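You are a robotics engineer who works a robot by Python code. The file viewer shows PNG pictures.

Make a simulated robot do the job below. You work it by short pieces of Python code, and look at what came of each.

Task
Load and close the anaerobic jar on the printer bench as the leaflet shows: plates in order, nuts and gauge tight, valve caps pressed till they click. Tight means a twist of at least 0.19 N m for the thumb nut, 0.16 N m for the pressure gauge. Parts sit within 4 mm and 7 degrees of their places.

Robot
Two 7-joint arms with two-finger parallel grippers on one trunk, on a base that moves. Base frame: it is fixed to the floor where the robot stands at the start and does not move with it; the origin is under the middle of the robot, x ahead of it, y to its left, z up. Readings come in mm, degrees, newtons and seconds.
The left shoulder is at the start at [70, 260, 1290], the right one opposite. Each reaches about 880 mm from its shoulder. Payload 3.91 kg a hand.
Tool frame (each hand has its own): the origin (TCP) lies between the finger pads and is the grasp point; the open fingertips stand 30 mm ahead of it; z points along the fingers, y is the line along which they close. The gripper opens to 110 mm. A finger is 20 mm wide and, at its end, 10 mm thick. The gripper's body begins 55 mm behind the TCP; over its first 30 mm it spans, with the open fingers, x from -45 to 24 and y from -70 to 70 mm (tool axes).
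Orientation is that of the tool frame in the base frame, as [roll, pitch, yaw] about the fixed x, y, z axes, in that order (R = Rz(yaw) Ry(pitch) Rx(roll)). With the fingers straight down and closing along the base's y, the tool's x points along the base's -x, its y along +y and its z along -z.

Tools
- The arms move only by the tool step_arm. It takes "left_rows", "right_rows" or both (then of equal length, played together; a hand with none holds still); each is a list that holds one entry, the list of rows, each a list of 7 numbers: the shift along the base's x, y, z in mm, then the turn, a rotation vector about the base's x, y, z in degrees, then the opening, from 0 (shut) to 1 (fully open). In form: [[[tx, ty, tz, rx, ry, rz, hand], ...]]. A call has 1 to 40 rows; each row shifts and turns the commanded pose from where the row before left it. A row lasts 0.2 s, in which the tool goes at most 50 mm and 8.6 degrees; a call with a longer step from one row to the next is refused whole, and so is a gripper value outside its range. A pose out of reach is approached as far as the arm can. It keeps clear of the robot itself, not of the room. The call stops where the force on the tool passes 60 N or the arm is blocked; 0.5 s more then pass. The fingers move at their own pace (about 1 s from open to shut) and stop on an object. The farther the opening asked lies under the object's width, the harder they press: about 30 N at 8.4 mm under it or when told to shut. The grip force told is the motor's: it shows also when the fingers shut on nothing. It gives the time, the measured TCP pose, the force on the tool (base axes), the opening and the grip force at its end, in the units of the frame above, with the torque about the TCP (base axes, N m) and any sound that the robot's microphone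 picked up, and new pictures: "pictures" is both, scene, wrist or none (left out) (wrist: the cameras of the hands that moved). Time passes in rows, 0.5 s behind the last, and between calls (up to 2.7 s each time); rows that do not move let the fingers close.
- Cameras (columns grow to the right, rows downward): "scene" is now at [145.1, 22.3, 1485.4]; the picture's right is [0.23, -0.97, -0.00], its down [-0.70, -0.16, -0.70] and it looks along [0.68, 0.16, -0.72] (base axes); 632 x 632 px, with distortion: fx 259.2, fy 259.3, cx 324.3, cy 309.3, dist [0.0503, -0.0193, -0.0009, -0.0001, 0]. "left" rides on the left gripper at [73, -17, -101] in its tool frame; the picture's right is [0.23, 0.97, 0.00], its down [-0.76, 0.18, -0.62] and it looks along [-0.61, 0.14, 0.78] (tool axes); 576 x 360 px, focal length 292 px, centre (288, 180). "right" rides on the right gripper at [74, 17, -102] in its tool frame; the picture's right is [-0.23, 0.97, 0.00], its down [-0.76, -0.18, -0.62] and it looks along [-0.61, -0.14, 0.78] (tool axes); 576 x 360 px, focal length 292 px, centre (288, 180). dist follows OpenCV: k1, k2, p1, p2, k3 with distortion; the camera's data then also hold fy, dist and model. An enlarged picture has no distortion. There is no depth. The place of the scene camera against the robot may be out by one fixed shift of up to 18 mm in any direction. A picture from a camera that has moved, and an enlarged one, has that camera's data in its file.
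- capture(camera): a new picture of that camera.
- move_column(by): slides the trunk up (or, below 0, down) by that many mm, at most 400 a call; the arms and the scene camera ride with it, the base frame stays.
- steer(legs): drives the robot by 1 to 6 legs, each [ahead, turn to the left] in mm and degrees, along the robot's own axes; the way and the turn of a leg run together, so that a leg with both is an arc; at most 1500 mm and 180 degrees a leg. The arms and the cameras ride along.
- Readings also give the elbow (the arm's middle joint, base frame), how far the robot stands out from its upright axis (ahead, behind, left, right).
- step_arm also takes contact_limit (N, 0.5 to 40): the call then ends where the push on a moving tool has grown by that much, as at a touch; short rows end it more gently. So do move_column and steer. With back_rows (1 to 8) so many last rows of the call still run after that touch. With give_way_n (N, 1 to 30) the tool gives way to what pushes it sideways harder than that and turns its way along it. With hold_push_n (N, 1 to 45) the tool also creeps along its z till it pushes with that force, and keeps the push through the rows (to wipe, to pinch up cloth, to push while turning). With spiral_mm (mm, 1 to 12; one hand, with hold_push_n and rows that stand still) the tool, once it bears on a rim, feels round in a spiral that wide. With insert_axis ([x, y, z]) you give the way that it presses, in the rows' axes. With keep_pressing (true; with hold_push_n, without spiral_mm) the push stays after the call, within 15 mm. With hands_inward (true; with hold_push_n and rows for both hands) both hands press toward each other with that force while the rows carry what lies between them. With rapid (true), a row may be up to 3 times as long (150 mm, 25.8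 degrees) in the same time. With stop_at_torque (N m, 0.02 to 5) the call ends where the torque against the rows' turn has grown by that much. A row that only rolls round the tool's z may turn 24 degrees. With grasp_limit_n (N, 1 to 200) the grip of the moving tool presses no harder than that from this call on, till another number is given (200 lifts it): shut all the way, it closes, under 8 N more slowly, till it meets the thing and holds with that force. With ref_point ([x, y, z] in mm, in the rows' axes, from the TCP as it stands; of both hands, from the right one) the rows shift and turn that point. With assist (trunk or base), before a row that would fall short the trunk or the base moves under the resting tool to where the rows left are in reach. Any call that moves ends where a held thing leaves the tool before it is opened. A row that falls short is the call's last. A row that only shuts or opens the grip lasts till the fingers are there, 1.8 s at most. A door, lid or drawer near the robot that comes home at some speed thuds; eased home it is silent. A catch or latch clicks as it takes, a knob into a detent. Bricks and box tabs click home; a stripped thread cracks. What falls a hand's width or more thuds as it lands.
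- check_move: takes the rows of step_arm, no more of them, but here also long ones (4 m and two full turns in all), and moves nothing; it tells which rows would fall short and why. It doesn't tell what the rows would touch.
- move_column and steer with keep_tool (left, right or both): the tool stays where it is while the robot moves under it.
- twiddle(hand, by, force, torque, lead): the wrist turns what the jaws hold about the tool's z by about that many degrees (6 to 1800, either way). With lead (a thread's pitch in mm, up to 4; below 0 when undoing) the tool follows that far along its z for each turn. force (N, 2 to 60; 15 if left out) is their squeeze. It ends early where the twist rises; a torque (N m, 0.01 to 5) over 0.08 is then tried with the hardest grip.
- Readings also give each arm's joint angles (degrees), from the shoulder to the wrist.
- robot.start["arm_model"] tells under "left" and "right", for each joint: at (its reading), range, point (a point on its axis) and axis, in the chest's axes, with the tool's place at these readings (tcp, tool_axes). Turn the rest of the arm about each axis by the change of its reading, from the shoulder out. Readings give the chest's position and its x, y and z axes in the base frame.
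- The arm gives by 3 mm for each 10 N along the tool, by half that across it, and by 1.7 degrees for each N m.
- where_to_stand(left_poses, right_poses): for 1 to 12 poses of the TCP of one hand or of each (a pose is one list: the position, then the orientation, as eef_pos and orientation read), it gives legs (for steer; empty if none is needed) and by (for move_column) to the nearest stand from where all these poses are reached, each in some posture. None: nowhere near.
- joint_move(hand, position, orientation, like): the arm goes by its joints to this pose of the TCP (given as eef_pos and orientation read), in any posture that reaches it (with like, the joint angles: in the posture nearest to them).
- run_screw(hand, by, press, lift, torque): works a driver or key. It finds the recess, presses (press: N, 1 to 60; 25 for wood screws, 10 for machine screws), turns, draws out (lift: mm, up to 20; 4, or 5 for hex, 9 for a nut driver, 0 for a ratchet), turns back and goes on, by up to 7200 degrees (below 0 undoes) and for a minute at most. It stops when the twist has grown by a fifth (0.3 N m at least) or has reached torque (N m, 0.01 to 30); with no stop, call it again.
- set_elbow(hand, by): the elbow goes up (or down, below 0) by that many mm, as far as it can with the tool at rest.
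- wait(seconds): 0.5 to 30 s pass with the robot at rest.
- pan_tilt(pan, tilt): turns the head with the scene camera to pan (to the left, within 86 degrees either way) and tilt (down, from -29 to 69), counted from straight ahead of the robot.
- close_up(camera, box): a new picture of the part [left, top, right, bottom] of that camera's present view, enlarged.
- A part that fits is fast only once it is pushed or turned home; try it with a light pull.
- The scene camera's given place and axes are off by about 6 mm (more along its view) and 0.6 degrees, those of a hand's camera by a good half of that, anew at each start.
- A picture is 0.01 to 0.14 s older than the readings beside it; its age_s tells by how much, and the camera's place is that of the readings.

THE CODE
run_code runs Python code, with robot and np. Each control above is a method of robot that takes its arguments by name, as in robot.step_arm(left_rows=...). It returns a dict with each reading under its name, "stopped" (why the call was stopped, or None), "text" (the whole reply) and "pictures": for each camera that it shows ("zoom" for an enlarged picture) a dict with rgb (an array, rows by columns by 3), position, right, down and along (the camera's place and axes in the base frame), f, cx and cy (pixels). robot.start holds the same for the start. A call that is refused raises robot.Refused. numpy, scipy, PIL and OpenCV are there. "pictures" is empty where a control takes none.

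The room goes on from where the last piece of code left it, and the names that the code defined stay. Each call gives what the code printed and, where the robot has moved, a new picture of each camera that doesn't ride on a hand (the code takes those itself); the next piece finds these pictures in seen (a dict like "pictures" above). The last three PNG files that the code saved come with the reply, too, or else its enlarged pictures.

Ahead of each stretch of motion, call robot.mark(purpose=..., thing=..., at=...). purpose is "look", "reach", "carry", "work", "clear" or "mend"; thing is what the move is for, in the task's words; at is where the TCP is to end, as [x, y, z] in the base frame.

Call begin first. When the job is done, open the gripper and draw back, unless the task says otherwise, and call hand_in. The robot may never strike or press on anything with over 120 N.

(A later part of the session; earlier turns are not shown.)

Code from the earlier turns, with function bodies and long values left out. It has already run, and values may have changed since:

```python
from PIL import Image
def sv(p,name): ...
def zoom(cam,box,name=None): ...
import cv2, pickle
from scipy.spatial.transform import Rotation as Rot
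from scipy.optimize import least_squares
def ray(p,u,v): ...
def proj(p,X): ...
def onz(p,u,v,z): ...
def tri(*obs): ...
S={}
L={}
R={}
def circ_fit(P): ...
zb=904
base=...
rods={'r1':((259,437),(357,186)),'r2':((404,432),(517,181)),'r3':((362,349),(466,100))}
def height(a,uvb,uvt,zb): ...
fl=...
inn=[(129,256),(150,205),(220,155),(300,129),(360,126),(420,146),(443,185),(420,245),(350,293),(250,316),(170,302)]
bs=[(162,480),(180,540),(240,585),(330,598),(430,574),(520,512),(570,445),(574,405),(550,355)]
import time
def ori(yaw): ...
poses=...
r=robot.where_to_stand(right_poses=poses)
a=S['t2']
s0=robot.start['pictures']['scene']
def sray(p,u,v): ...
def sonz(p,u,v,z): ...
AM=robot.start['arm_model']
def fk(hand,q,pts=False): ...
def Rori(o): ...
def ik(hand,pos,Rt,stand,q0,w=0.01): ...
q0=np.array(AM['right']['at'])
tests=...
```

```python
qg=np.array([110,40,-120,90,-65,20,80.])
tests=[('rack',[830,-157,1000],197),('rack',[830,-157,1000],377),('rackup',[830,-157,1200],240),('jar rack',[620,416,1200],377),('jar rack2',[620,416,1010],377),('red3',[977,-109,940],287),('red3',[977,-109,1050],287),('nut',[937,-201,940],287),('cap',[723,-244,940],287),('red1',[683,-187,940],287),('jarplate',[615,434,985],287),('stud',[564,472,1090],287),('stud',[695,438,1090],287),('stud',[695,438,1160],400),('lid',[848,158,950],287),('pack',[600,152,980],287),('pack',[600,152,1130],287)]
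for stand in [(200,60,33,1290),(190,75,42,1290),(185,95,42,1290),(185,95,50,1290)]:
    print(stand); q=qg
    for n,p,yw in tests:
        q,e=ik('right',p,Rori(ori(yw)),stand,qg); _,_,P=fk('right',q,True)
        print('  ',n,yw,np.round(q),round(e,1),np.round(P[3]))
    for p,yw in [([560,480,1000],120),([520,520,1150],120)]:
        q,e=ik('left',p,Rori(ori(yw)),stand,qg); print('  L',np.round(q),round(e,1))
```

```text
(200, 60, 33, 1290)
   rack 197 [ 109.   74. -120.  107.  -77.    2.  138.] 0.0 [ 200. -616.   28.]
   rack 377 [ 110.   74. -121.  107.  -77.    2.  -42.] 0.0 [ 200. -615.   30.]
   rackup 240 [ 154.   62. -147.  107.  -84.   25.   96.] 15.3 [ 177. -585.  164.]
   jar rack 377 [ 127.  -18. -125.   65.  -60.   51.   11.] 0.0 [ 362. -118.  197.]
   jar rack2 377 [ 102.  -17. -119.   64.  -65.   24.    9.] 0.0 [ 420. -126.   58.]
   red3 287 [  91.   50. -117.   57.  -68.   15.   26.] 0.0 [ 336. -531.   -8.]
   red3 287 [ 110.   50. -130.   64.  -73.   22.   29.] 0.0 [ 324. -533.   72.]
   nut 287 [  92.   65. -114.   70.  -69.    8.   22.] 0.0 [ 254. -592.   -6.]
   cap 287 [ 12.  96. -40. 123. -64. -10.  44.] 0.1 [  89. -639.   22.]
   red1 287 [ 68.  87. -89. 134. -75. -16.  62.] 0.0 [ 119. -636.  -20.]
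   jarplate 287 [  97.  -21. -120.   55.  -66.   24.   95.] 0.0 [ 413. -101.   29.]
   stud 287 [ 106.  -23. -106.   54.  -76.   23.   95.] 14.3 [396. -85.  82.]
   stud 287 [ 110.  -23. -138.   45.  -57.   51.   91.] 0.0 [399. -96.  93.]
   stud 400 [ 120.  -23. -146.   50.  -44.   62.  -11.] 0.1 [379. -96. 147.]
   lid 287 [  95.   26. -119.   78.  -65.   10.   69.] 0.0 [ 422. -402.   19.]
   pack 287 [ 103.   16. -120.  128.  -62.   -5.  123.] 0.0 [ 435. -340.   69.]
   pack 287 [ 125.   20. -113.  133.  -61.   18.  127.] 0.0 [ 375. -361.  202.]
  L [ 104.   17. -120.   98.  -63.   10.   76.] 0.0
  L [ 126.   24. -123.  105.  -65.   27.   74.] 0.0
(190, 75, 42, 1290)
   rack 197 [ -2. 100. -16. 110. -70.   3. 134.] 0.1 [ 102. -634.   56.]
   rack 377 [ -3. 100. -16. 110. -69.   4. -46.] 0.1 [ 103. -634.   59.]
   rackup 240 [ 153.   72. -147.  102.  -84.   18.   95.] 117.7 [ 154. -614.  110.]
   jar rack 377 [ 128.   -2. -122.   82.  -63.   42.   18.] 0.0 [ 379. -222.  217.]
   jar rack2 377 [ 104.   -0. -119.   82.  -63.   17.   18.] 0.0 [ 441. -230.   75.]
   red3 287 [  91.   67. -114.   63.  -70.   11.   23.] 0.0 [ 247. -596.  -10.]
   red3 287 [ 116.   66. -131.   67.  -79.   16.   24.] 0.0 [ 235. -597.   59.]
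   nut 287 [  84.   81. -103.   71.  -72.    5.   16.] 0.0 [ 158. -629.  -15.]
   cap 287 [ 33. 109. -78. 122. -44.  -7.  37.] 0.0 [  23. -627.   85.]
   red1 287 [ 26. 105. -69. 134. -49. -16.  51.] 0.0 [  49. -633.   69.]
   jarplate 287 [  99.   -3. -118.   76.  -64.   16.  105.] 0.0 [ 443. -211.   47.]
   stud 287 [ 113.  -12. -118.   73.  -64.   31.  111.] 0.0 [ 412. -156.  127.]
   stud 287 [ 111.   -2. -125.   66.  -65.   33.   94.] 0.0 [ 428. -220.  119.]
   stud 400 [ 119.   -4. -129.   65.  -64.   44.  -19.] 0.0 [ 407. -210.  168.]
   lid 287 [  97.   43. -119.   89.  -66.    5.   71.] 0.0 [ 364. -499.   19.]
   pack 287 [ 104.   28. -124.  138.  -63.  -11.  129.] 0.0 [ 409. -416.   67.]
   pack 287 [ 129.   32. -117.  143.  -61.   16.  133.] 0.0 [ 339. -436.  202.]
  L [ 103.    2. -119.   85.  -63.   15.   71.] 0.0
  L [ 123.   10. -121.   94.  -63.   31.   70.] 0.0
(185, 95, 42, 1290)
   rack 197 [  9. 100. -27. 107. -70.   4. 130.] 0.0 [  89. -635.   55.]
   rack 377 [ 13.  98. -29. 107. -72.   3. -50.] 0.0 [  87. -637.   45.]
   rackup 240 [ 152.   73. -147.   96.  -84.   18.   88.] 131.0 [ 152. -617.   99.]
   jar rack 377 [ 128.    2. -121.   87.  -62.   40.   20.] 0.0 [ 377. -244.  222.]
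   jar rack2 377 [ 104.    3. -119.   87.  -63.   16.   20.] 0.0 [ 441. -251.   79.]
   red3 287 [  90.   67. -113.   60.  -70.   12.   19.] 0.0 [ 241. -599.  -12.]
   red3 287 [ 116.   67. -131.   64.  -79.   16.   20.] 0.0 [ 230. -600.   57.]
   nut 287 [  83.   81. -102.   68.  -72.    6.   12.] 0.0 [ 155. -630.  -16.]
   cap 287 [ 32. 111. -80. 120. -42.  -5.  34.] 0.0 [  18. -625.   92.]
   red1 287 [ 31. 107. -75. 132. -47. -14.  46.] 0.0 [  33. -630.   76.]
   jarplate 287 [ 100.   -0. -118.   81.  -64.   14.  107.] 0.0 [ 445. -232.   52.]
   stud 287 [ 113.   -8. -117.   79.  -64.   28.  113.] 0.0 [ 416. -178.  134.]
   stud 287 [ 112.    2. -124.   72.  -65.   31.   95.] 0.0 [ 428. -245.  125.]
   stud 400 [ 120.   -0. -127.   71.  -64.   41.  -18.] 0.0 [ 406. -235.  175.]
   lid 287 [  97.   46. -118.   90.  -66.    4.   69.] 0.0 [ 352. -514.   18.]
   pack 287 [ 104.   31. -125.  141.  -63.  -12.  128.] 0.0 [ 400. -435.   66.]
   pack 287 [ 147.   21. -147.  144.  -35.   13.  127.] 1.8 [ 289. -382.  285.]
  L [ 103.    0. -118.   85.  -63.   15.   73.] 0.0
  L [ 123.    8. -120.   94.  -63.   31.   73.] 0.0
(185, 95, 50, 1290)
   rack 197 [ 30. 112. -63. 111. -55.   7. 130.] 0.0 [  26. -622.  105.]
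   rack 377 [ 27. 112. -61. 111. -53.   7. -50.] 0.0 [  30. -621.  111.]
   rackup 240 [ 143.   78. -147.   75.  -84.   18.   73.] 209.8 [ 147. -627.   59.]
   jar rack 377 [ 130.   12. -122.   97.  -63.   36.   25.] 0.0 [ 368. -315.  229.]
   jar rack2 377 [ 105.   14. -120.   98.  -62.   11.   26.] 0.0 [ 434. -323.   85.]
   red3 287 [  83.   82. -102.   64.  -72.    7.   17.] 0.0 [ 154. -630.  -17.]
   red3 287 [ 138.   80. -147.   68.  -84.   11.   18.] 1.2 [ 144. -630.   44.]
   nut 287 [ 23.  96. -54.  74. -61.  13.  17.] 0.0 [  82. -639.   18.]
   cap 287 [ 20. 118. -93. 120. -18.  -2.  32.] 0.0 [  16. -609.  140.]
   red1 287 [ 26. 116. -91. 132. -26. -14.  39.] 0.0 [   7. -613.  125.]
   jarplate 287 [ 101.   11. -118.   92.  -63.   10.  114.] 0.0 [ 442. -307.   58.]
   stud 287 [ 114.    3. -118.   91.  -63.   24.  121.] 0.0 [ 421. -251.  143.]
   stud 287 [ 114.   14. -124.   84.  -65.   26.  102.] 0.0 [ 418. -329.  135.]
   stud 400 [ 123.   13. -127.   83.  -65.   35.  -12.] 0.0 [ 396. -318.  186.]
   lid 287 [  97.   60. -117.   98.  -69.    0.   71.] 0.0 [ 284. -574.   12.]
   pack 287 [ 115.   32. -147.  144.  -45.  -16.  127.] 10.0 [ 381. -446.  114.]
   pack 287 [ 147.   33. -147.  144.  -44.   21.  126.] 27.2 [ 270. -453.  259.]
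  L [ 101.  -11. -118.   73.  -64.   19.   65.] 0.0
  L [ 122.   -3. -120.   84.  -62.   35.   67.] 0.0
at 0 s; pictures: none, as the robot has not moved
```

```python
def jac(hand,q):
    m=AM[hand]; Rm=np.eye(3); t=np.zeros(3); P=[];A=[]
    for i in range(7):
        ax=np.array(m['axis'][i]);ax=ax/np.linalg.norm(ax);p=np.array(m['point'][i])
        P.append(Rm@p+t);A.append(Rm@ax)
        th=np.radians(q[i]-m['at'][i]);K=np.array([[0,-ax[2],ax[1]],[ax[2],0,-ax[0]],[-ax[1],ax[0],0]])
        Ri=np.eye(3)+np.sin(th)*K+(1-np.cos(th))*K@K
        t=t+Rm@(p-Ri@p); Rm=Rm@Ri
    tcp=Rm@np.array(m['tcp'])+t; Rt=Rm@np.array(m['tool_axes']).T
    P=np.array(P);A=np.array(A)
    return tcp,Rt,np.r_[np.cross(A,tcp-P).T,A.T*200],P
RG=np.array(AM['right']['range'])
def ik2(hand,pos,Rt,stand,q0,rg=None,it=60):
    rg=RG if rg is None else rg
    x,y,h,cz=stand; Rb=Rot.from_euler('z',h,degrees=True).as_matrix()
    p=Rb.T@(np.array(pos)-[x,y,cz]); Rr=Rb.T@Rt; q=np.array(q0,float)
    for k in range(it):
        t,Rm,J,P=jac(hand,q)
        e=np.r_[p-t,Rot.from_matrix(Rr@Rm.T).as_rotvec()*200]
        g=np.exp(-np.clip(q-rg[:,0],-20,200)/10)-np.exp(-np.clip(rg[:,1]-q,-20,200)/10)
        Ji=J.T@np.linalg.inv(J@J.T+np.eye(6)*30)
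        dq=np.degrees(Ji@e)+(np.eye(7)-np.linalg.pinv(J)@J)@g*15
        dq*=min(1,15/np.abs(dq).max()); q=q+dq
        if np.abs(dq).max()<0.05: break
    return q,np.linalg.norm(e),np.minimum(q-rg[:,0],rg[:,1]-q)
rg2=RG.copy(); rg2[1,1]=90
T=[([830,-157,1000],197),([800,-80,1160],240),([620,416,1190],377),([977,-109,940],287),([937,-201,940],287),([723,-244,940],287),([683,-187,940],287),([615,434,985],287),([564,472,1090],287),([695,438,1090],287),([600,152,980],287),([600,152,1130],287)]
res=[]
t0=time.time()
for uu in [190,230]:
  for vv in [-60,0,60,120]:
    for h in [17,25,33,41]:
      for cz in [1290,1400]:
        c,s=np.cos(np.radians(17.4)),np.sin(np.radians(17.4)); st=(uu*c-vv*s,uu*s+vv*c,h,cz)
        ms=[]
        for p,yw in T:
            q,e,m=ik2('right',p,Rori(ori(yw)),st,qg,rg2,30); ms.append(m[:6].min() if e<3 else -50)
        res.append((min(ms),uu,vv,np.round(st),np.round(ms)))
res.sort(key=lambda r:-r[0])
for r in res[:14]: print(r)
print(time.time()-t0)
```

```text
(np.float64(3.171153593625789), 190, 60, array([ 163.,  114.,   33., 1400.]), array([17.,  8., 17.,  6., 27.,  3.,  6., 11.,  5., 12., 23., 10.]))
(np.float64(-1.0365780066771606), 230, 60, array([ 202.,  126.,   33., 1400.]), array([12.,  5., 17., 28., 27., -1.,  2., 12.,  6., 15., 18.,  2.]))
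(np.float64(-1.7701820451059262), 230, 120, array([ 184.,  183.,   25., 1290.]), array([11.,  3., 16., 13., 19., -2., -1., 13.,  6., 13.,  8.,  3.]))
(np.float64(-3.123547178335855), 190, 0, array([ 181.,   57.,   41., 1400.]), array([ 8.,  3., 18., 29., 22., -3.,  2., 13.,  6., 15., 23.,  8.]))
(np.float64(-3.3338293937332963), 230, 120, array([ 184.,  183.,   33., 1400.]), array([ 9., -1., 25., 18., 27., -3., -3., 21., 14., 23., 14., -3.]))
(np.float64(-4.534310924750258), 230, 60, array([ 202.,  126.,   25., 1290.]), array([13.,  7.,  7., 19., 19.,  2.,  6.,  3., -5.,  2., 13.,  8.]))
(np.float64(-5.593978740766232), 230, 0, array([ 219.,   69.,   41., 1400.]), array([ 4., -0., 18., 28., 15., -6., -0., 14.,  6., 18., 17.,  1.]))
(np.float64(-5.601961583866547), 230, 60, array([ 202.,  126.,   25., 1400.]), array([23., 12.,  7., 15., 28., 10., 14.,  1., -6.,  1., 23., 10.]))
(np.float64(-6.130452761315851), 230, 0, array([ 219.,   69.,   33., 1290.]), array([ 9.,  4.,  7., 20., 18., -6.,  1.,  4., -5.,  3., 12.,  7.]))
(np.float64(-6.132132892398786), 190, 60, array([ 163.,  114.,   41., 1400.]), array([ 4., -5., 25., 25., 22., -6., -4., 23., 17., 21., 17.,  2.]))
(np.float64(-6.291774837088639), 190, 60, array([ 163.,  114.,   33., 1290.]), array([ 9.,  1., 16., 19., 18., -6., -3., 13.,  6., 12., 12.,  8.]))
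(np.float64(-6.529534151102212), 230, 120, array([ 184.,  183.,   25., 1400.]), array([22.,  9., 16., -7., 15.,  7.,  8., 11.,  5., 13., 20.,  5.]))
(np.float64(-6.558363402020415), 230, 0, array([ 219.,   69.,   33., 1400.]), array([17., 10.,  8., 29., 28.,  4., 10.,  1., -7.,  2., 22.,  9.]))
(np.float64(-6.971919735164548), 190, 60, array([ 163.,  114.,   25., 1290.]), array([14.,  8.,  4., -2., 19.,  8., 12.,  1., -7., -3., 20., 16.]))
10.061145544052124
at 0 s; pictures: none, as the robot has not moved
```

```python
st=(185,135,29,1400)
print([ (lambda r:round(r[2][:6].min()) if r[1]<3 else -50)(ik2('right',p,Rori(ori(yw)),st,qg,rg2,40)) for p,yw in T])
robot.mark(purpose='reach',thing='plate rack',at=[768,-54,1315])
r=robot.move_column(by=110); print(r['stopped'])
r=robot.steer(legs=[[0,42],[224,-13]]); print(r['text'])
```

```text
[20, 9, 14, 12, 29, 5, 8, 9, 2, 10, 22, 7]
None
time: 6.2
left_eef_pos: [495.8, 694.9, 1334.4]
left_orientation: [-179.9, -0.2, -150.9]
left_wrist_force: [-0.3, -0.2, -0.1]
left_wrist_torque: [-0.01, 0.07, -0.02]
left_finger_gap: 109.6
left_gripper_force: 0.1
left_joint angles: [130.5, 36.3, -121.2, 93.2, -83.7, 31.3, 139.7]
left_elbow: [249.5, 701.0, 1596.7]
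right_eef_pos: [778.0, -48.8, 1314.6]
right_orientation: [179.9, -0.1, -150.8]
right_wrist_force: [-0.1, -0.3, 0.3]
right_wrist_torque: [-0.01, -0.01, -0.03]
right_finger_gap: 109.8
right_gripper_force: 0.2
right_joint angles: [-21.9, 131.2, 23.7, 116.2, -67.7, 31.5, 139.2]
right_elbow: [623.0, -237.4, 1630.2]
trunk travel left (down, up): [-911.0, 29.0]
robot x, y, heading: [193.5, 138.7, 29.1]
stands out: [592.0, 284.0, 545.0, 622.0]
chest position: [194.2, 139.6, 1399.5]
chest axes: [[0.8731, 0.4875, -0.0021], [-0.4875, 0.8731, 0.0005], [0.0021, 0.0006, 1.0]]
head pan, tilt: [13.2, 45.7]
at 6 s; pictures: scene
```

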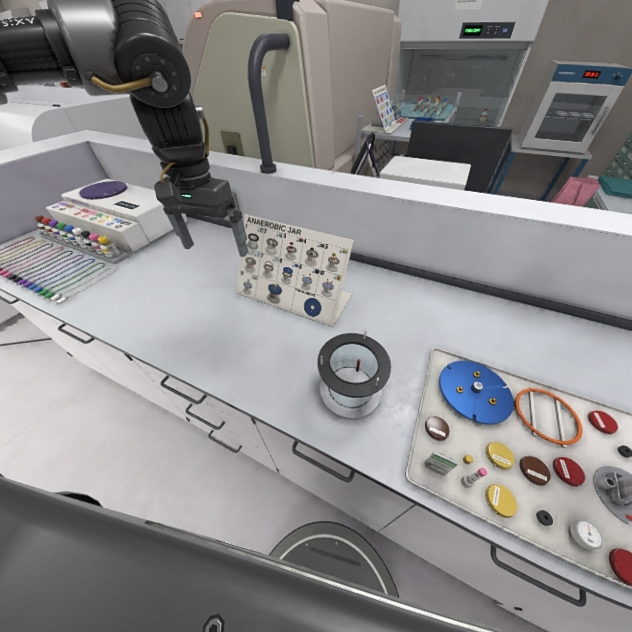

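```python
zoom('scene',[290,228,355,303],'a.png')
S2={}
S2['jar']=zoom('scene',[305,322,405,422],'b.png')
robot.mark(purpose='look',thing='tray and jar',at=[778,-49,1315])
r=robot.pan_tilt(pan=-25,tilt=58); print(r['head pan, tilt'])
R['top']=robot.capture(camera='right')['pictures']['right']; sv(R['top'],'c.png')
```

```text
[-24.9, 57.9]
at 8 s; pictures: scene, a.png, b.png, c.png
```

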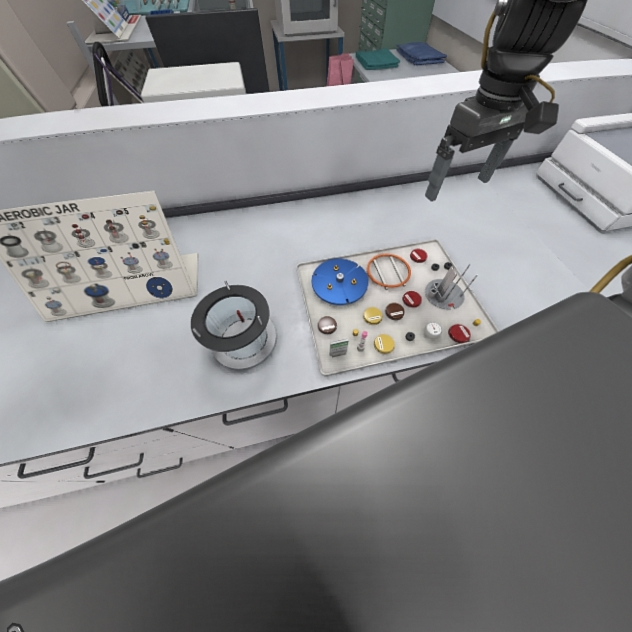

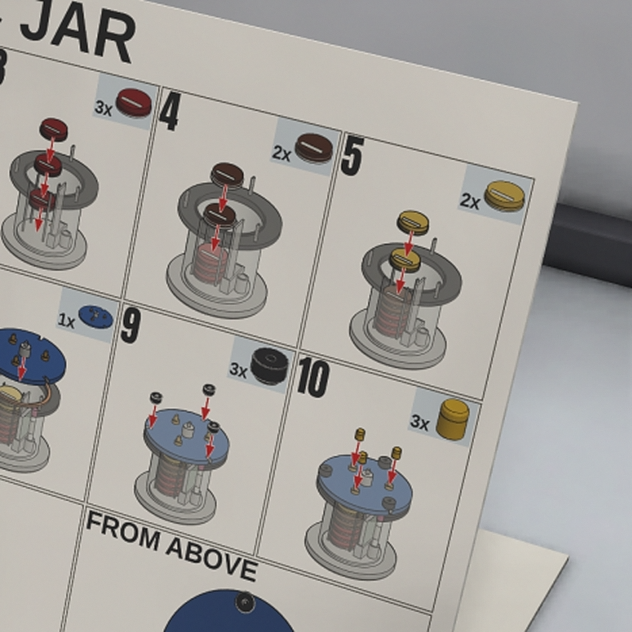

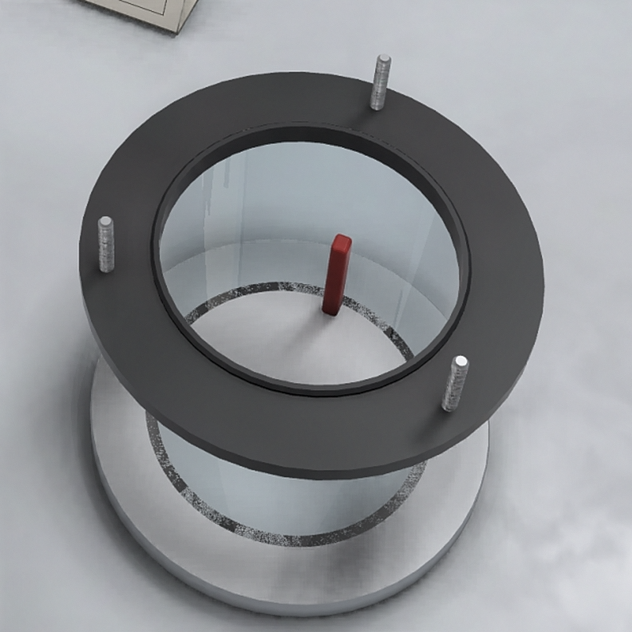

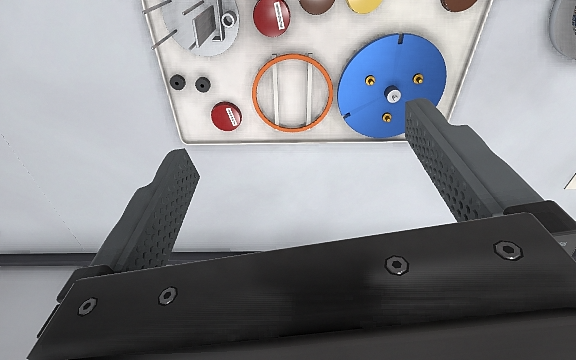

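```python
ST=robot.wait(seconds=0.5) if False else r
def pose(rd,h='right'): return np.array(rd[h+'_eef_pos'],float),Rori(rd[h+'_orientation'])
def shot(cam,box=None,name=None):
    if box is None: rd=robot.capture(camera=cam); p=rd['pictures'][cam]
    else: rd=robot.close_up(camera=cam,box=[int(b) for b in box]); p=rd['pictures']['zoom']
    p['cam']=cam; p['rd']={k:v for k,v in rd.items() if k not in('pictures','text')}
    if name: sv(p,name)
    return p
R['a']=shot('right',[140,0,284,90],'a.png'); print(R['a']['rd'].keys())
R['b']=shot('right',[160,50,340,162],'b.png')
R['c']=shot('right',[300,25,490,144],'c.png')
```

```text
dict_keys(['stopped', '4.00 times; it has an f, cx and cy of its own'])
at 8 s; pictures: a.png, b.png, c.png
```

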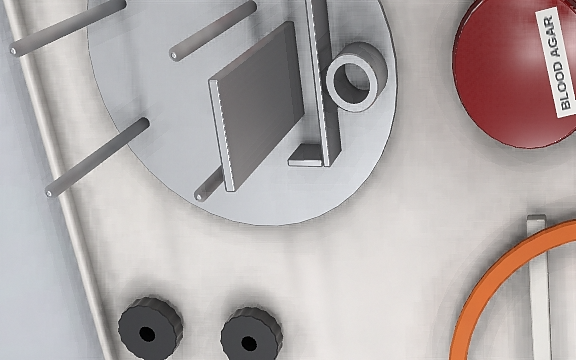

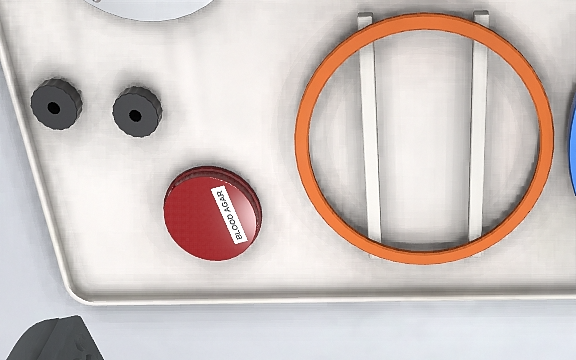

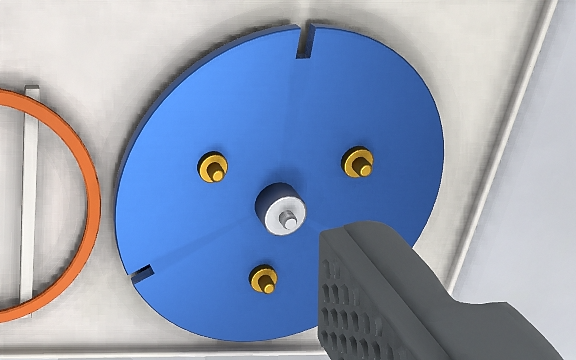

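```python
S3={}
S3['rack']=shot('scene',[420,255,480,315],'a.png')
S3['lid']=shot('scene',[308,250,372,314],'b.png')
S3['jar']=shot('scene',[186,278,282,374],'c.png')
S3['oring']=shot('scene',[364,238,440,314])
S3['front']=shot('scene',[312,295,402,365])
S3['front2']=shot('scene',[395,280,487,350])
S3['hand']=shot('scene',[420,85,560,210])
print(r['text'])
```

```text
time: 7.6
left_eef_pos: [492.8, 694.3, 1334.6]
left_orientation: [-179.9, -0.1, -150.9]
left_wrist_force: [-0.1, 0.4, 0.1]
left_wrist_torque: [-0.01, -0.02, -0.02]
left_finger_gap: 109.6
left_gripper_force: 0.1
left_joint angles: [130.5, 36.3, -121.2, 93.2, -83.7, 31.3, 139.7]
left_elbow: [249.5, 701.0, 1596.7]
right_eef_pos: [776.3, -48.6, 1316.0]
right_orientation: [180.0, 0.0, -150.8]
right_wrist_force: [0.4, -0.1, 0.5]
right_wrist_torque: [0.02, -0.02, 0.01]
right_finger_gap: 109.8
right_gripper_force: 0.0
right_joint angles: [-21.9, 131.2, 23.7, 116.3, -67.7, 31.5, 139.2]
right_elbow: [623.7, -237.9, 1627.3]
trunk travel left (down, up): [-911.0, 29.0]
robot x, y, heading: [193.4, 138.7, 29.1]
stands out: [589.0, 284.0, 545.0, 621.0]
chest position: [191.9, 137.3, 1401.7]
chest axes: [[0.8731, 0.4876, -0.0001], [-0.4876, 0.8731, 0.0], [0.0001, 0.0, 1.0]]
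head pan, tilt: [-24.9, 57.9]
at 8 s; pictures: a.png, b.png, c.png
```

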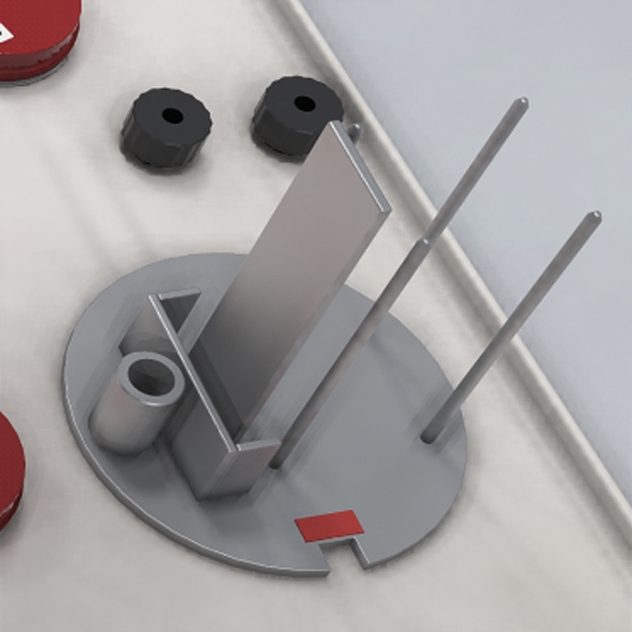

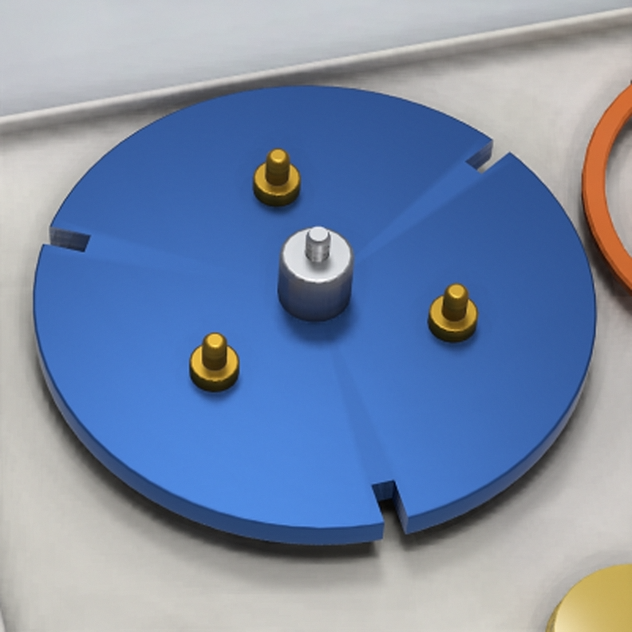

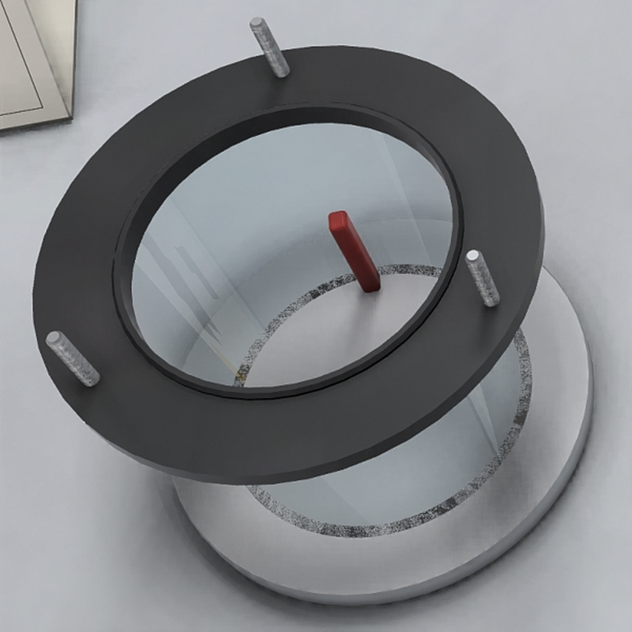

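```python
sv(S3['hand'],'a.png'); L['now']=shot('left',None,'b.png'); sv(S3['front2'],'c.png')
```

```text
at 8 s; pictures: a.png, b.png, c.png
```

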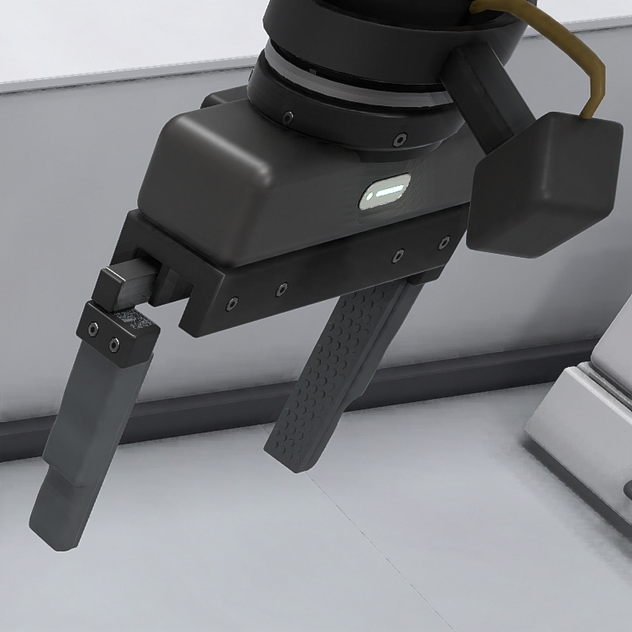

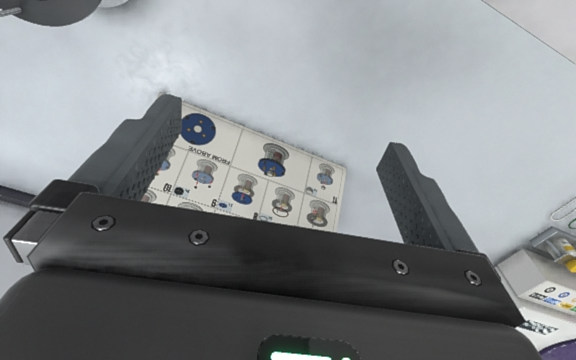

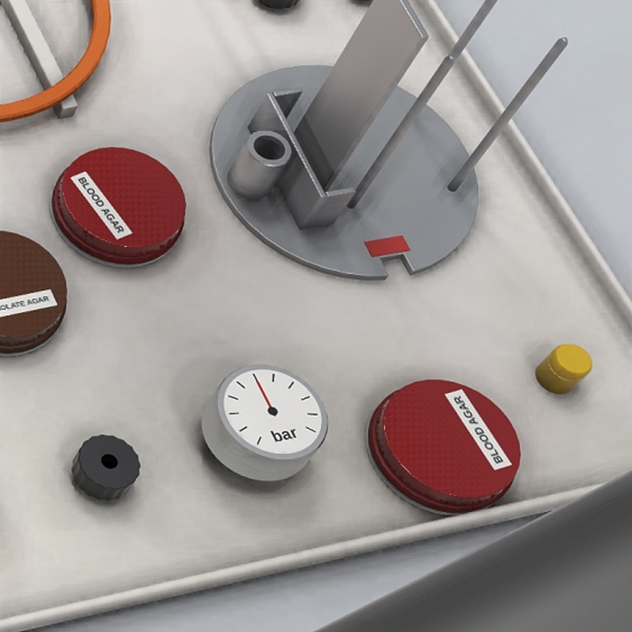

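```python
for d,c,g in [(S,'scene',0.1),(S2,'scene',29.1),(S3,'scene',29.1)]:
    for p in d.values(): p['cam']=c; p['hd']=g
for p in L.values(): p['cam']='left'
for p in R.values(): p['cam']='right'
CAL={'scene':np.zeros(9),'left':np.zeros(6),'right':np.zeros(6)}
def cor(p,cal=None):
    c=(cal or CAL)[p['cam']]
    M=np.array([p['right'],p['down'],p['along']]).T
    U,_,Vt=np.linalg.svd(M);M=U@Vt
    pos=np.array(p['position'],float)+M@c[:3]
    if p['cam']=='scene': pos=pos+Rot.from_euler('z',p.get('hd',29.1),degrees=True).apply(c[6:9])
    M=M@Rot.from_rotvec(np.radians(c[3:6])).as_matrix()
    q=dict(p); q.update(position=pos,right=M[:,0],down=M[:,1],along=M[:,2]); return q
OBS={}
def add(n,*o): OBS.setdefault(n,[]).extend(o)
add('r1',(S['rack'],357,186),(S3['rack'],426,241),(R['a'],175,56))
add('r2',(S['rack'],517,182),(S3['rack'],597,213),(R['a'],14,50))
add('r3',(S['rack'],466,101),(S3['rack'],524,99),(R['a'],50,193))
add('r4',(S['rack'],311,104),(S3['rack'],357,127),(R['a'],199,197))
add('hfar',(S['rack'],284,88),(S3['rack'],335,123),(R['a'],230,190))
add('hnear',(S['rack'],317,152),(S3['rack'],387,209),(R['a'],213,80))
add('holder',(S['rack'],142,337),(S3['rack'],152,377),(R['a'],352,83))
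add('nutA',(S['rack'],207,171),(S3['rack'],173,115),(R['a'],249,344))
add('nutB',(S['rack'],329,174),(S3['rack'],305,103),(R['a'],147,334))
add('lidstud',(S['lid'],317,213),(S3['lid'],319,234),(R['c'],291,224))
add('vfar',(S['lid'],302,166),(S3['lid'],278,156),(R['c'],269,288))
add('vleft',(S['lid'],208,291),(S3['lid'],214,340),(R['c'],365,170))
add('vright',(S['lid'],436,277),(S3['lid'],456,291),(R['c'],216,176))
add('sfar',(S['jar'],309,40),(S2['jar'],384,58),(S3['jar'],257,22),(L['jar'],291,339))
add('sright',(S['jar'],436,214),(S2['jar'],461,360),(S3['jar'],473,256),(L['jar'],122,129))
add('sleft',(S['jar'],52,236),(S2['jar'],105,221),(S3['jar'],53,337),(L['jar'],486,107))
add('key',(S['jar'],361,263),(S2['jar'],342,240),(S3['jar'],337,218),(L['jar'],271,183))
add('gauge',(S['t2'],212,345),(S3['front2'],273,411),(R['t'],488,187))
add('nutC',(S['t2'],61,375),(S3['front2'],109,461))
add('tube',(S['t1'],256,271),(L['t1'],157,154))
add('packL',(S['t1'],44,306),(L['t1'],407,134))
add('packR',(S['t1'],159,303),(L['t1'],288,135))
PT={}
def ba(verbose=True,extra=None):
    global CAL
    names=list(OBS); X0=np.array([tri(*[(cor(p),u,v) for p,u,v in OBS[n]])[0] for n in names])
    pr=np.r_[4,4,6,.4,.4,.4,9,9,9, 2,2,3,.25,.25,.25, 2,2,3,.25,.25,.25]
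    pics={id(p):p for n in names for p,_,_ in OBS[n]}
    def unpack(x): return {'scene':x[:9],'left':x[9:15],'right':x[15:21]},x[21:].reshape(-1,3)
    def f(x):
        cal,X=unpack(x); cp={k:cor(p,cal) for k,p in pics.items()}; r=[x[:21]/pr]
        for n,Xi in zip(names,X):
            for p,u,v in OBS[n]:
                q=cp[id(p)]; dist=(Xi-q['position'])@q['along']; sg=np.hypot(1.0*dist/q['f'],0.35+0.0005*dist)
                r.append((proj(q,Xi)[0]-[u,v])*dist/q['f']/sg)
        if extra: r.append(extra(cal,dict(zip(names,X))))
        return np.concatenate(r)
    s=least_squares(f,np.r_[CAL['scene'],CAL['left'],CAL['right'],X0.ravel()],loss='soft_l1',f_scale=2)
    CAL,X=unpack(s.x); sd=np.sqrt(np.diag(np.linalg.inv(s.jac.T@s.jac)))
    for n,Xi,si in zip(names,X,sd[21:].reshape(-1,3)):
        PT[n]=Xi
        if verbose: print(n,Xi,'sd',np.round(si,1),[round(float(np.linalg.norm(np.cross(Xi-o,d))),1) for o,d in [ray(cor(p),u,v) for p,u,v in OBS[n]]])
    print(CAL); print('sd',sd[:21])
ba()
```

```text
r1 [ 802.42 -175.25 1006.87] sd [2.6 2.3 3.1] [0.1, 0.1, 0.1]
r2 [ 814.27 -222.19 1007.21] sd [2.7 2.5 3.1] [0.3, 0.1, 0.2]
r3 [ 854.13 -212.13 1006.7 ] sd [2.9 2.5 3.2] [0.3, 0.3, 0.0]
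r4 [ 841.83 -165.1  1006.65] sd [2.7 2.3 3.1] [0.2, 0.2, 0.1]
hfar [ 833.49 -153.48 1016.95] sd [2.7 2.3 3.1] [0.1, 0.3, 0.1]
hnear [ 803.44 -161.15 1016.97] sd [2.6 2.2 3. ] [0.3, 0.4, 0.1]
holder [ 811.74 -131.99  930.01] sd [2.7 2.3 3.2] [0.0, 0.0, 0.0]
nutA [ 928.44 -161.84  913.75] sd [3.4 2.6 3.6] [0.3, 0.4, 0.2]
nutB [ 936.43 -204.69  913.33] sd [3.5 2.8 3.7] [0.4, 0.3, 0.1]
lidstud [845.4  155.3  950.57] sd [2.7 2.  3.2] [0.8, 0.3, 0.5]
vfar [888.8  169.41 937.43] sd [2.9 2.  3.3] [0.5, 0.5, 0.2]
vleft [811.45 186.21 936.78] sd [2.7 1.9 3.2] [0.3, 0.8, 0.5]
vright [837.02 110.52 935.58] sd [2.7 2.  3.2] [0.1, 0.5, 0.4]
sfar [ 705.52  441.93 1067.19] sd [2.6 2.  3.4] [0.1, 0.1, 0.1, 0.2]
sright [ 609.34  339.46 1067.48] sd [2.  1.5 3. ] [0.3, 0.5, 0.5, 0.4]
sleft [ 569.83  475.57 1064.86] sd [1.9 1.9 3.3] [0.3, 0.5, 0.3, 0.3]
key [681.95 435.14 965.74] sd [2.5 1.9 3.7] [0.4, 0.2, 0.4, 0.5]
gauge [ 681.45 -113.33  928.71] sd [2.5 2.  3. ] [0.4, 0.6, 0.6]
nutC [661.24 -50.08 915.49] sd [3.1 2.1 4.2] [0.1, 0.1]
tube [622.88  88.97 990.06] sd [2.4 1.8 2.8] [0.4, 0.3]
packL [599.26 174.89 975.08] sd [2.2 1.7 2.9] [0.9, 0.6]
packR [611.71 128.44 972.95] sd [2.3 1.7 2.9] [0.5, 0.3]
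{'scene': array([-1.65,  0.13, -1.53,  0.2 , -0.03,  0.61,  0.39, -3.68, -1.05]), 'left': array([ 1.55,  3.2 , -0.36, -0.26, -0.03,  0.08]), 'right': array([-0.07, -0.67,  4.35, -0.05, -0.08,  0.01])}
sd [2.55 3.01 3.64 0.22 0.18 0.11 0.71 1.89 4.98 1.62 1.93 2.31 0.23 0.21 0.14 1.77 1.79 2.62 0.21 0.2  0.14]
at 8 s; pictures: none, as the robot has not moved
```

```python
stand=(193.4,138.7,29.1,1401)
tgt=[818.5,-157.3,1130]
q,e,m=ik2('right',tgt,Rori(ori(194.3)),stand,qg,rg2); print(q,e,m)
qa=np.array(r['right_joint angles'])
Rb=Rot.from_euler('z',29.1,degrees=True).as_matrix()
for s in np.linspace(0,1,8):
    t,Rm,J,P=jac('right',qa+(q-qa)*s); print(np.round(Rb@t+[193.4,138.7,1401]),np.round(Rm[:,2],2),np.round(Rb@P[3]+[193.4,138.7,1401]))
```

```text
[ 121.49   75.73 -131.68  103.01  -77.66    4.77  129.86] 7.639744062611018e-05 [ 48.51  14.27  15.32  40.99   6.34 110.23  42.14]
[ 776.  -49. 1315.] [-0.  0. -1.] [ 623. -237. 1630.]
[ 783. -156. 1315.] [ 0.09  0.01 -1.  ] [ 566. -313. 1609.]
[ 769. -222. 1273.] [ 0.14  0.08 -0.99] [ 530. -368. 1554.]
[ 757. -238. 1209.] [ 0.16  0.18 -0.97] [ 523. -396. 1487.]
[ 754. -213. 1149.] [ 0.13  0.26 -0.96] [ 544. -396. 1430.]
[ 764. -174. 1113.] [ 0.08  0.27 -0.96] [ 583. -376. 1399.]
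[ 785. -149. 1106.] [ 0.02  0.19 -0.98] [ 625. -346. 1404.]
[ 818. -157. 1130.] [-0. -0. -1.] [ 652. -317. 1444.]
at 8 s; pictures: none, as the robot has not moved
```

```python
robot.mark(purpose='reach',thing='plate rack',at=[818.5,-157.3,1140])
r=robot.joint_move(hand='right',position=[818.5,-157.3,1140],orientation=ori(194.3),like=[121,75,-131,103,-77,5,130]); print(r['text'])
CUR=r
R['p1']=shot('right',None,'a.png')
R['p1a']=shot('right',[170,10,410,160],'b.png')
```

```text
time: 13.0
left_eef_pos: [492.9, 694.2, 1334.5]
left_orientation: [-179.9, -0.1, -150.9]
left_wrist_force: [0.4, -0.5, 0.2]
left_wrist_torque: [-0.03, 0.03, -0.01]
left_finger_gap: 109.6
left_gripper_force: 0.1
left_joint angles: [130.6, 36.2, -121.5, 93.2, -83.5, 31.4, 139.7]
left_elbow: [249.5, 701.0, 1596.7]
right_eef_pos: [819.2, -157.8, 1139.4]
right_orientation: [179.9, 0.2, -165.9]
right_wrist_force: [-1.2, -1.2, 0.4]
right_wrist_torque: [0.01, -0.02, 0.02]
right_finger_gap: 109.8
right_gripper_force: 0.0
right_joint angles: [123.9, 75.6, -132.6, 103.0, -78.9, 5.6, 129.9]
right_elbow: [650.4, -314.6, 1447.5]
trunk travel left (down, up): [-911.0, 29.0]
robot x, y, heading: [193.4, 138.7, 29.1]
stands out: [589.0, 284.0, 545.0, 693.0]
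chest position: [192.0, 137.3, 1401.3]
chest axes: [[0.8731, 0.4876, -0.0002], [-0.4876, 0.8731, 0.0001], [0.0002, 0.0, 1.0]]
head pan, tilt: [-24.9, 57.9]
at 13 s; pictures: scene, a.png, b.png
```

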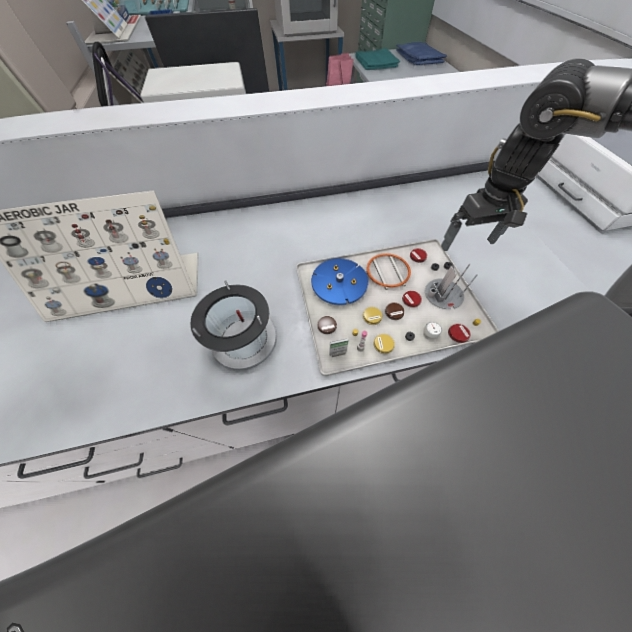

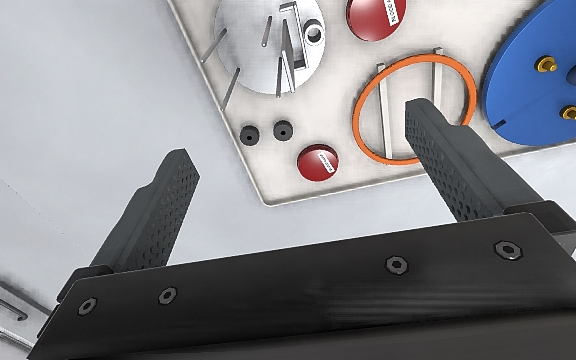

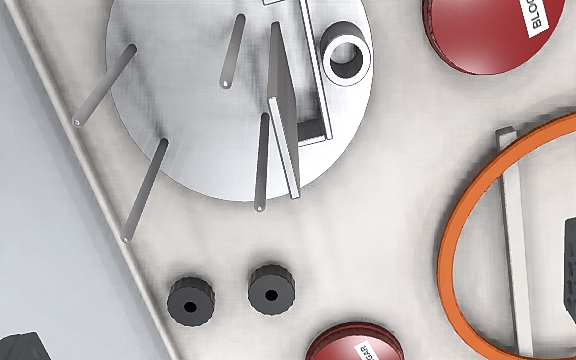

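```python
from PIL import ImageDraw
def tool2base(rd,P,h='right'):
    t,Rm=pose(rd,h); return np.atleast_2d(P)@Rm.T+t
def overlay(p,lines=(),pts=(),name='a.png',scale=2,cal=True):
    q=cor(p) if cal else p
    im=Image.fromarray(p['rgb']); im=im.resize((im.width*scale,im.height*scale),Image.BICUBIC); d=ImageDraw.Draw(im)
    for l in lines:
        uv=(proj(q,l)+0.5)*scale-0.5; d.line([tuple(x) for x in uv],fill=(0,255,0),width=1)
    for X in pts:
        u,v=(proj(q,X)[0]+0.5)*scale-0.5; d.line([(u-5,v),(u+5,v)],fill=(255,0,255)); d.line([(u,v-5),(u,v+5)],fill=(255,0,255))
    im.save(name)
def circle(c,rad,z=None,n=73):
    a=np.linspace(0,2*np.pi,n); return np.c_[c[0]+rad*np.cos(a),c[1]+rad*np.sin(a),np.full(n,c[2] if z is None else z)]
def fingerlines(rd,h='right'):
    g=rd[h+'_finger_gap']/2; out=[]
    for s in(1,-1):
        out.append(tool2base(rd,[[10,s*g,-55],[10,s*g,30],[-10,s*g,30],[-10,s*g,-55]],h))
        out.append(tool2base(rd,[[10,s*g,30],[10,s*(g+10),30],[10,s*(g+10),0]],h))
    return out
R['f1']=shot('right',[60,135,284,275]); overlay(R['f1'],fingerlines(CUR),name='a.png')
R['f2']=shot('right',[345,88,569,228]); overlay(R['f2'],fingerlines(CUR),name='b.png')
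R['p1b']=shot('right',[190,0,366,110]); overlay(R['p1b'],pts=[PT[k] for k in ['r1','r2','r3','r4','hfar','hnear','holder']],name='c.png')
```

```text
at 13 s; pictures: a.png, b.png, c.png
```

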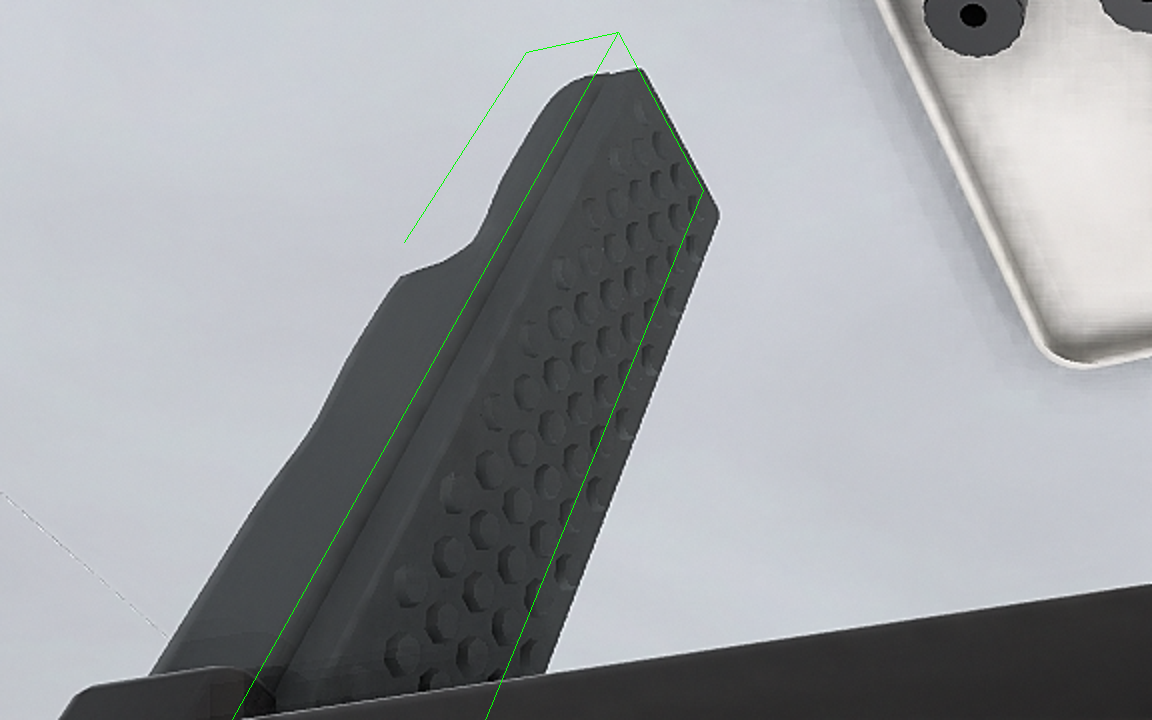

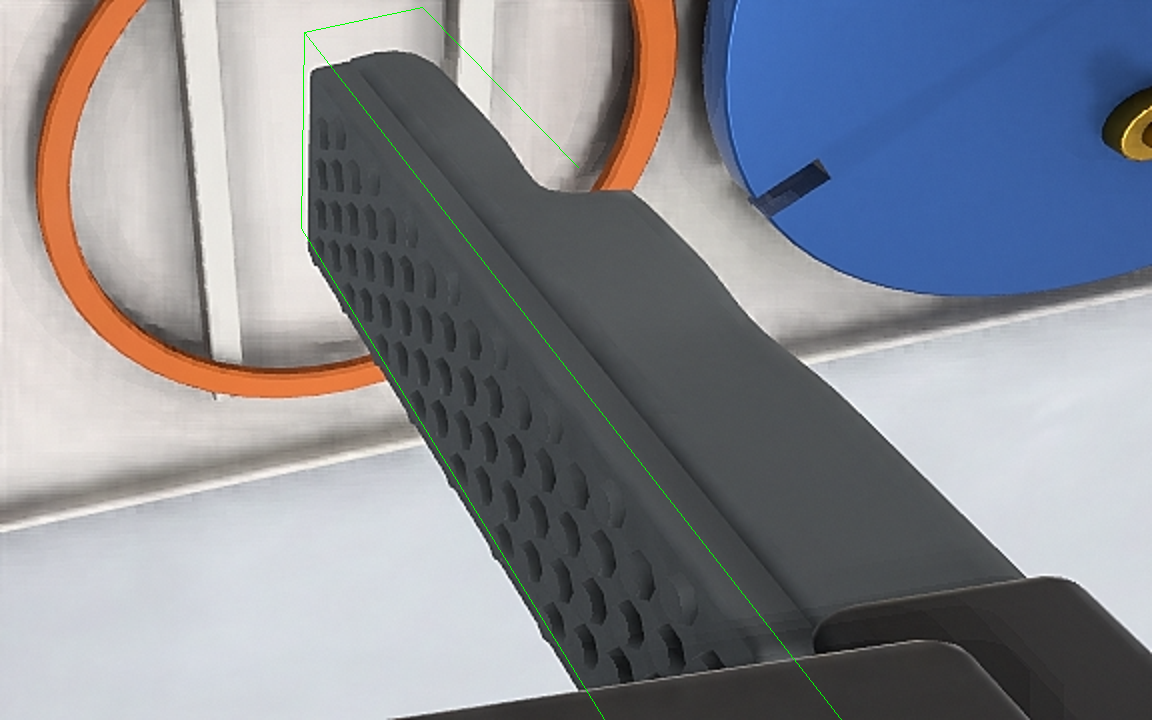

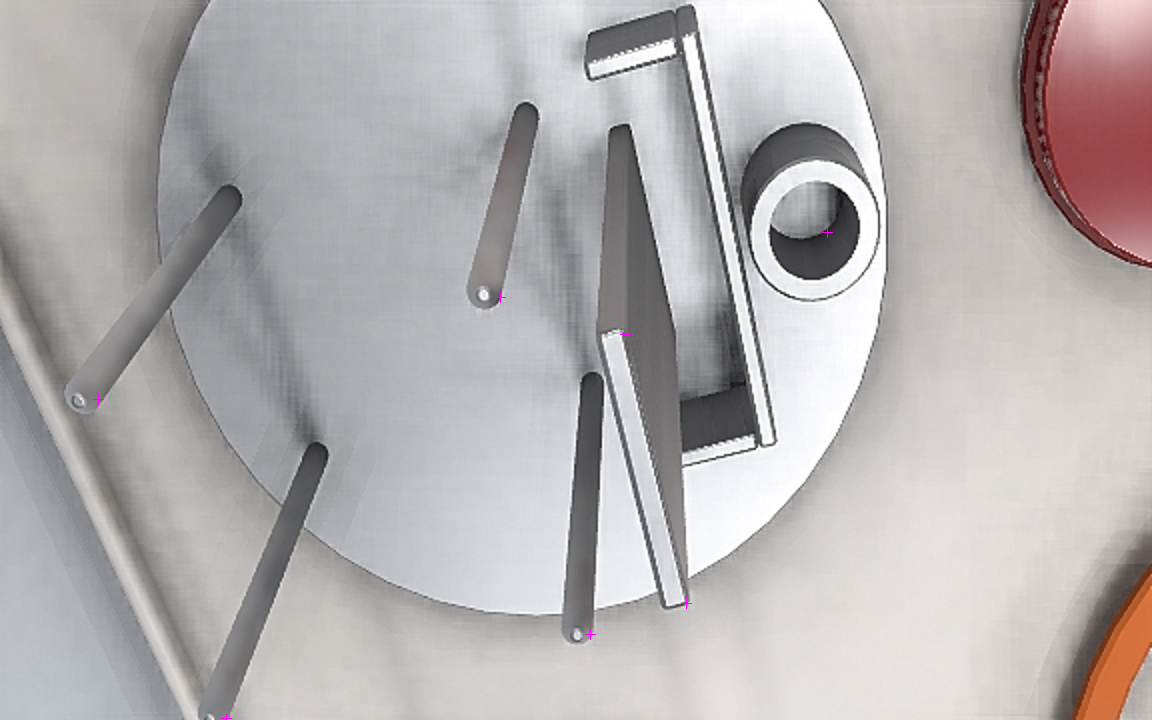

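```python
def add2(n,p,u,v,s=2): add(n,(p,(u+.5)/s-.5,(v+.5)/s-.5))
for n,u,v in [('r1',484,295),('r2',79,401),('r3',210,718),('r4',577,635),('hnear',611,331),('hfar',676,605),('holder',814,230)]: add2(n,R['p1b'],u,v)
add('nutA',(R['p1a'],272,295)); add('nutB',(R['p1a'],190,307))
FR=[(R['f1'],CUR,-1,(642/2,68/2),(720/2,215/2)),(R['f2'],CUR,1,(311/2,70/2),(309/2,252/2))]
def fing(cal,X):
    r=[]
    for p,rd,s,a,b in FR:
        q=cor(p,cal); h=p['cam']; g=rd[h+'_finger_gap']/2
        P=tool2base(rd,[[9.5,s*g,30],[-9.5,s*g,30]],h); uv=proj(q,P); e=(uv-np.array([a,b]))*165/q['f']
        r+= list(e.mean(0)/0.4)+list((e[0]-e[1])/2)
    return np.array(r)
ba(extra=fing); print(fing(CAL,None))
overlay(R['f1'],fingerlines(CUR),name='a.png');overlay(R['f2'],fingerlines(CUR),name='b.png')
```

```text
r1 [ 798.93 -178.57 1006.37] sd [0.7 0.5 1.6] [0.1, 0.2, 0.2, 0.1]
r2 [ 810.95 -225.93 1006.36] sd [0.9 0.7 1.7] [0.7, 0.2, 0.2, 0.4]
r3 [ 850.82 -215.97 1005.79] sd [1.1 0.7 1.8] [0.6, 0.4, 0.2, 0.3]
r4 [ 838.64 -168.58 1005.98] sd [0.9 0.5 1.6] [0.2, 0.3, 0.0, 0.1]
hfar [ 830.2  -156.66 1016.62] sd [0.9 0.5 1.6] [0.3, 0.5, 0.0, 0.3]
hnear [ 799.85 -164.26 1016.7 ] sd [0.7 0.5 1.6] [0.5, 0.6, 0.1, 0.1]
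holder [ 808.35 -135.52  929.44] sd [0.8 0.5 1.5] [0.2, 0.2, 0.1, 0.3]
nutA [ 924.86 -165.68  913.24] sd [1.4 0.7 2. ] [0.4, 0.5, 0.2, 0.2]
nutB [ 933.16 -208.91  912.3 ] sd [1.6 0.8 2.2] [0.6, 0.3, 0.1, 0.1]
lidstud [843.23 151.59 949.99] sd [1.4 0.8 1.7] [0.9, 0.4, 0.5]
vfar [886.65 165.48 936.76] sd [1.6 0.8 1.8] [0.6, 0.6, 0.2]
vleft [809.44 182.59 936.19] sd [1.3 0.8 1.7] [0.3, 0.9, 0.5]
vright [834.65 106.87 935.05] sd [1.3 0.7 1.7] [0.2, 0.6, 0.4]
sfar [ 705.01  438.83 1066.32] sd [2.2 1.4 2.5] [0.2, 0.2, 0.0, 0.3]
sright [ 608.54  336.82 1066.69] sd [1.5 0.8 2. ] [0.1, 0.4, 0.7, 0.3]
sleft [ 569.34  472.77 1064.45] sd [1.4 1.4 2.5] [0.1, 0.5, 0.5, 0.3]
key [681.15 431.95 965.19] sd [2.  1.3 2.9] [0.5, 0.2, 0.4, 0.6]
gauge [ 678.49 -116.35  927.93] sd [1.2 0.8 1.3] [0.6, 0.6, 0.4]
nutC [658.2  -52.86 915.37] sd [2.3 1.1 3.3] [0.1, 0.1]
tube [621.35  86.25 989.18] sd [2.  1.  2.2] [0.3, 0.2]
packL [597.98 172.29 974.24] sd [1.8 1.  2.3] [1.0, 0.6]
packR [610.28 125.77 972.08] sd [1.9 0.9 2.3] [0.4, 0.3]
{'scene': array([-1.36,  0.47, -1.82,  0.12,  0.13,  0.79, -0.54, -3.89, -1.31]), 'left': array([-0.04,  2.03, -0.2 , -0.19, -0.19,  0.2 ]), 'right': array([-0.69, -3.11,  2.76,  0.06, -0.37,  0.12])}
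sd [2.4  2.95 3.52 0.19 0.15 0.07 0.52 1.53 4.74 1.32 1.49 1.84 0.21 0.2  0.14 0.41 0.36 0.65 0.09 0.11 0.09]
[-0.19 -0.33 -0.04  0.03 -0.06  0.08  0.03  0.01]
at 13 s; pictures: a.png, b.png
```

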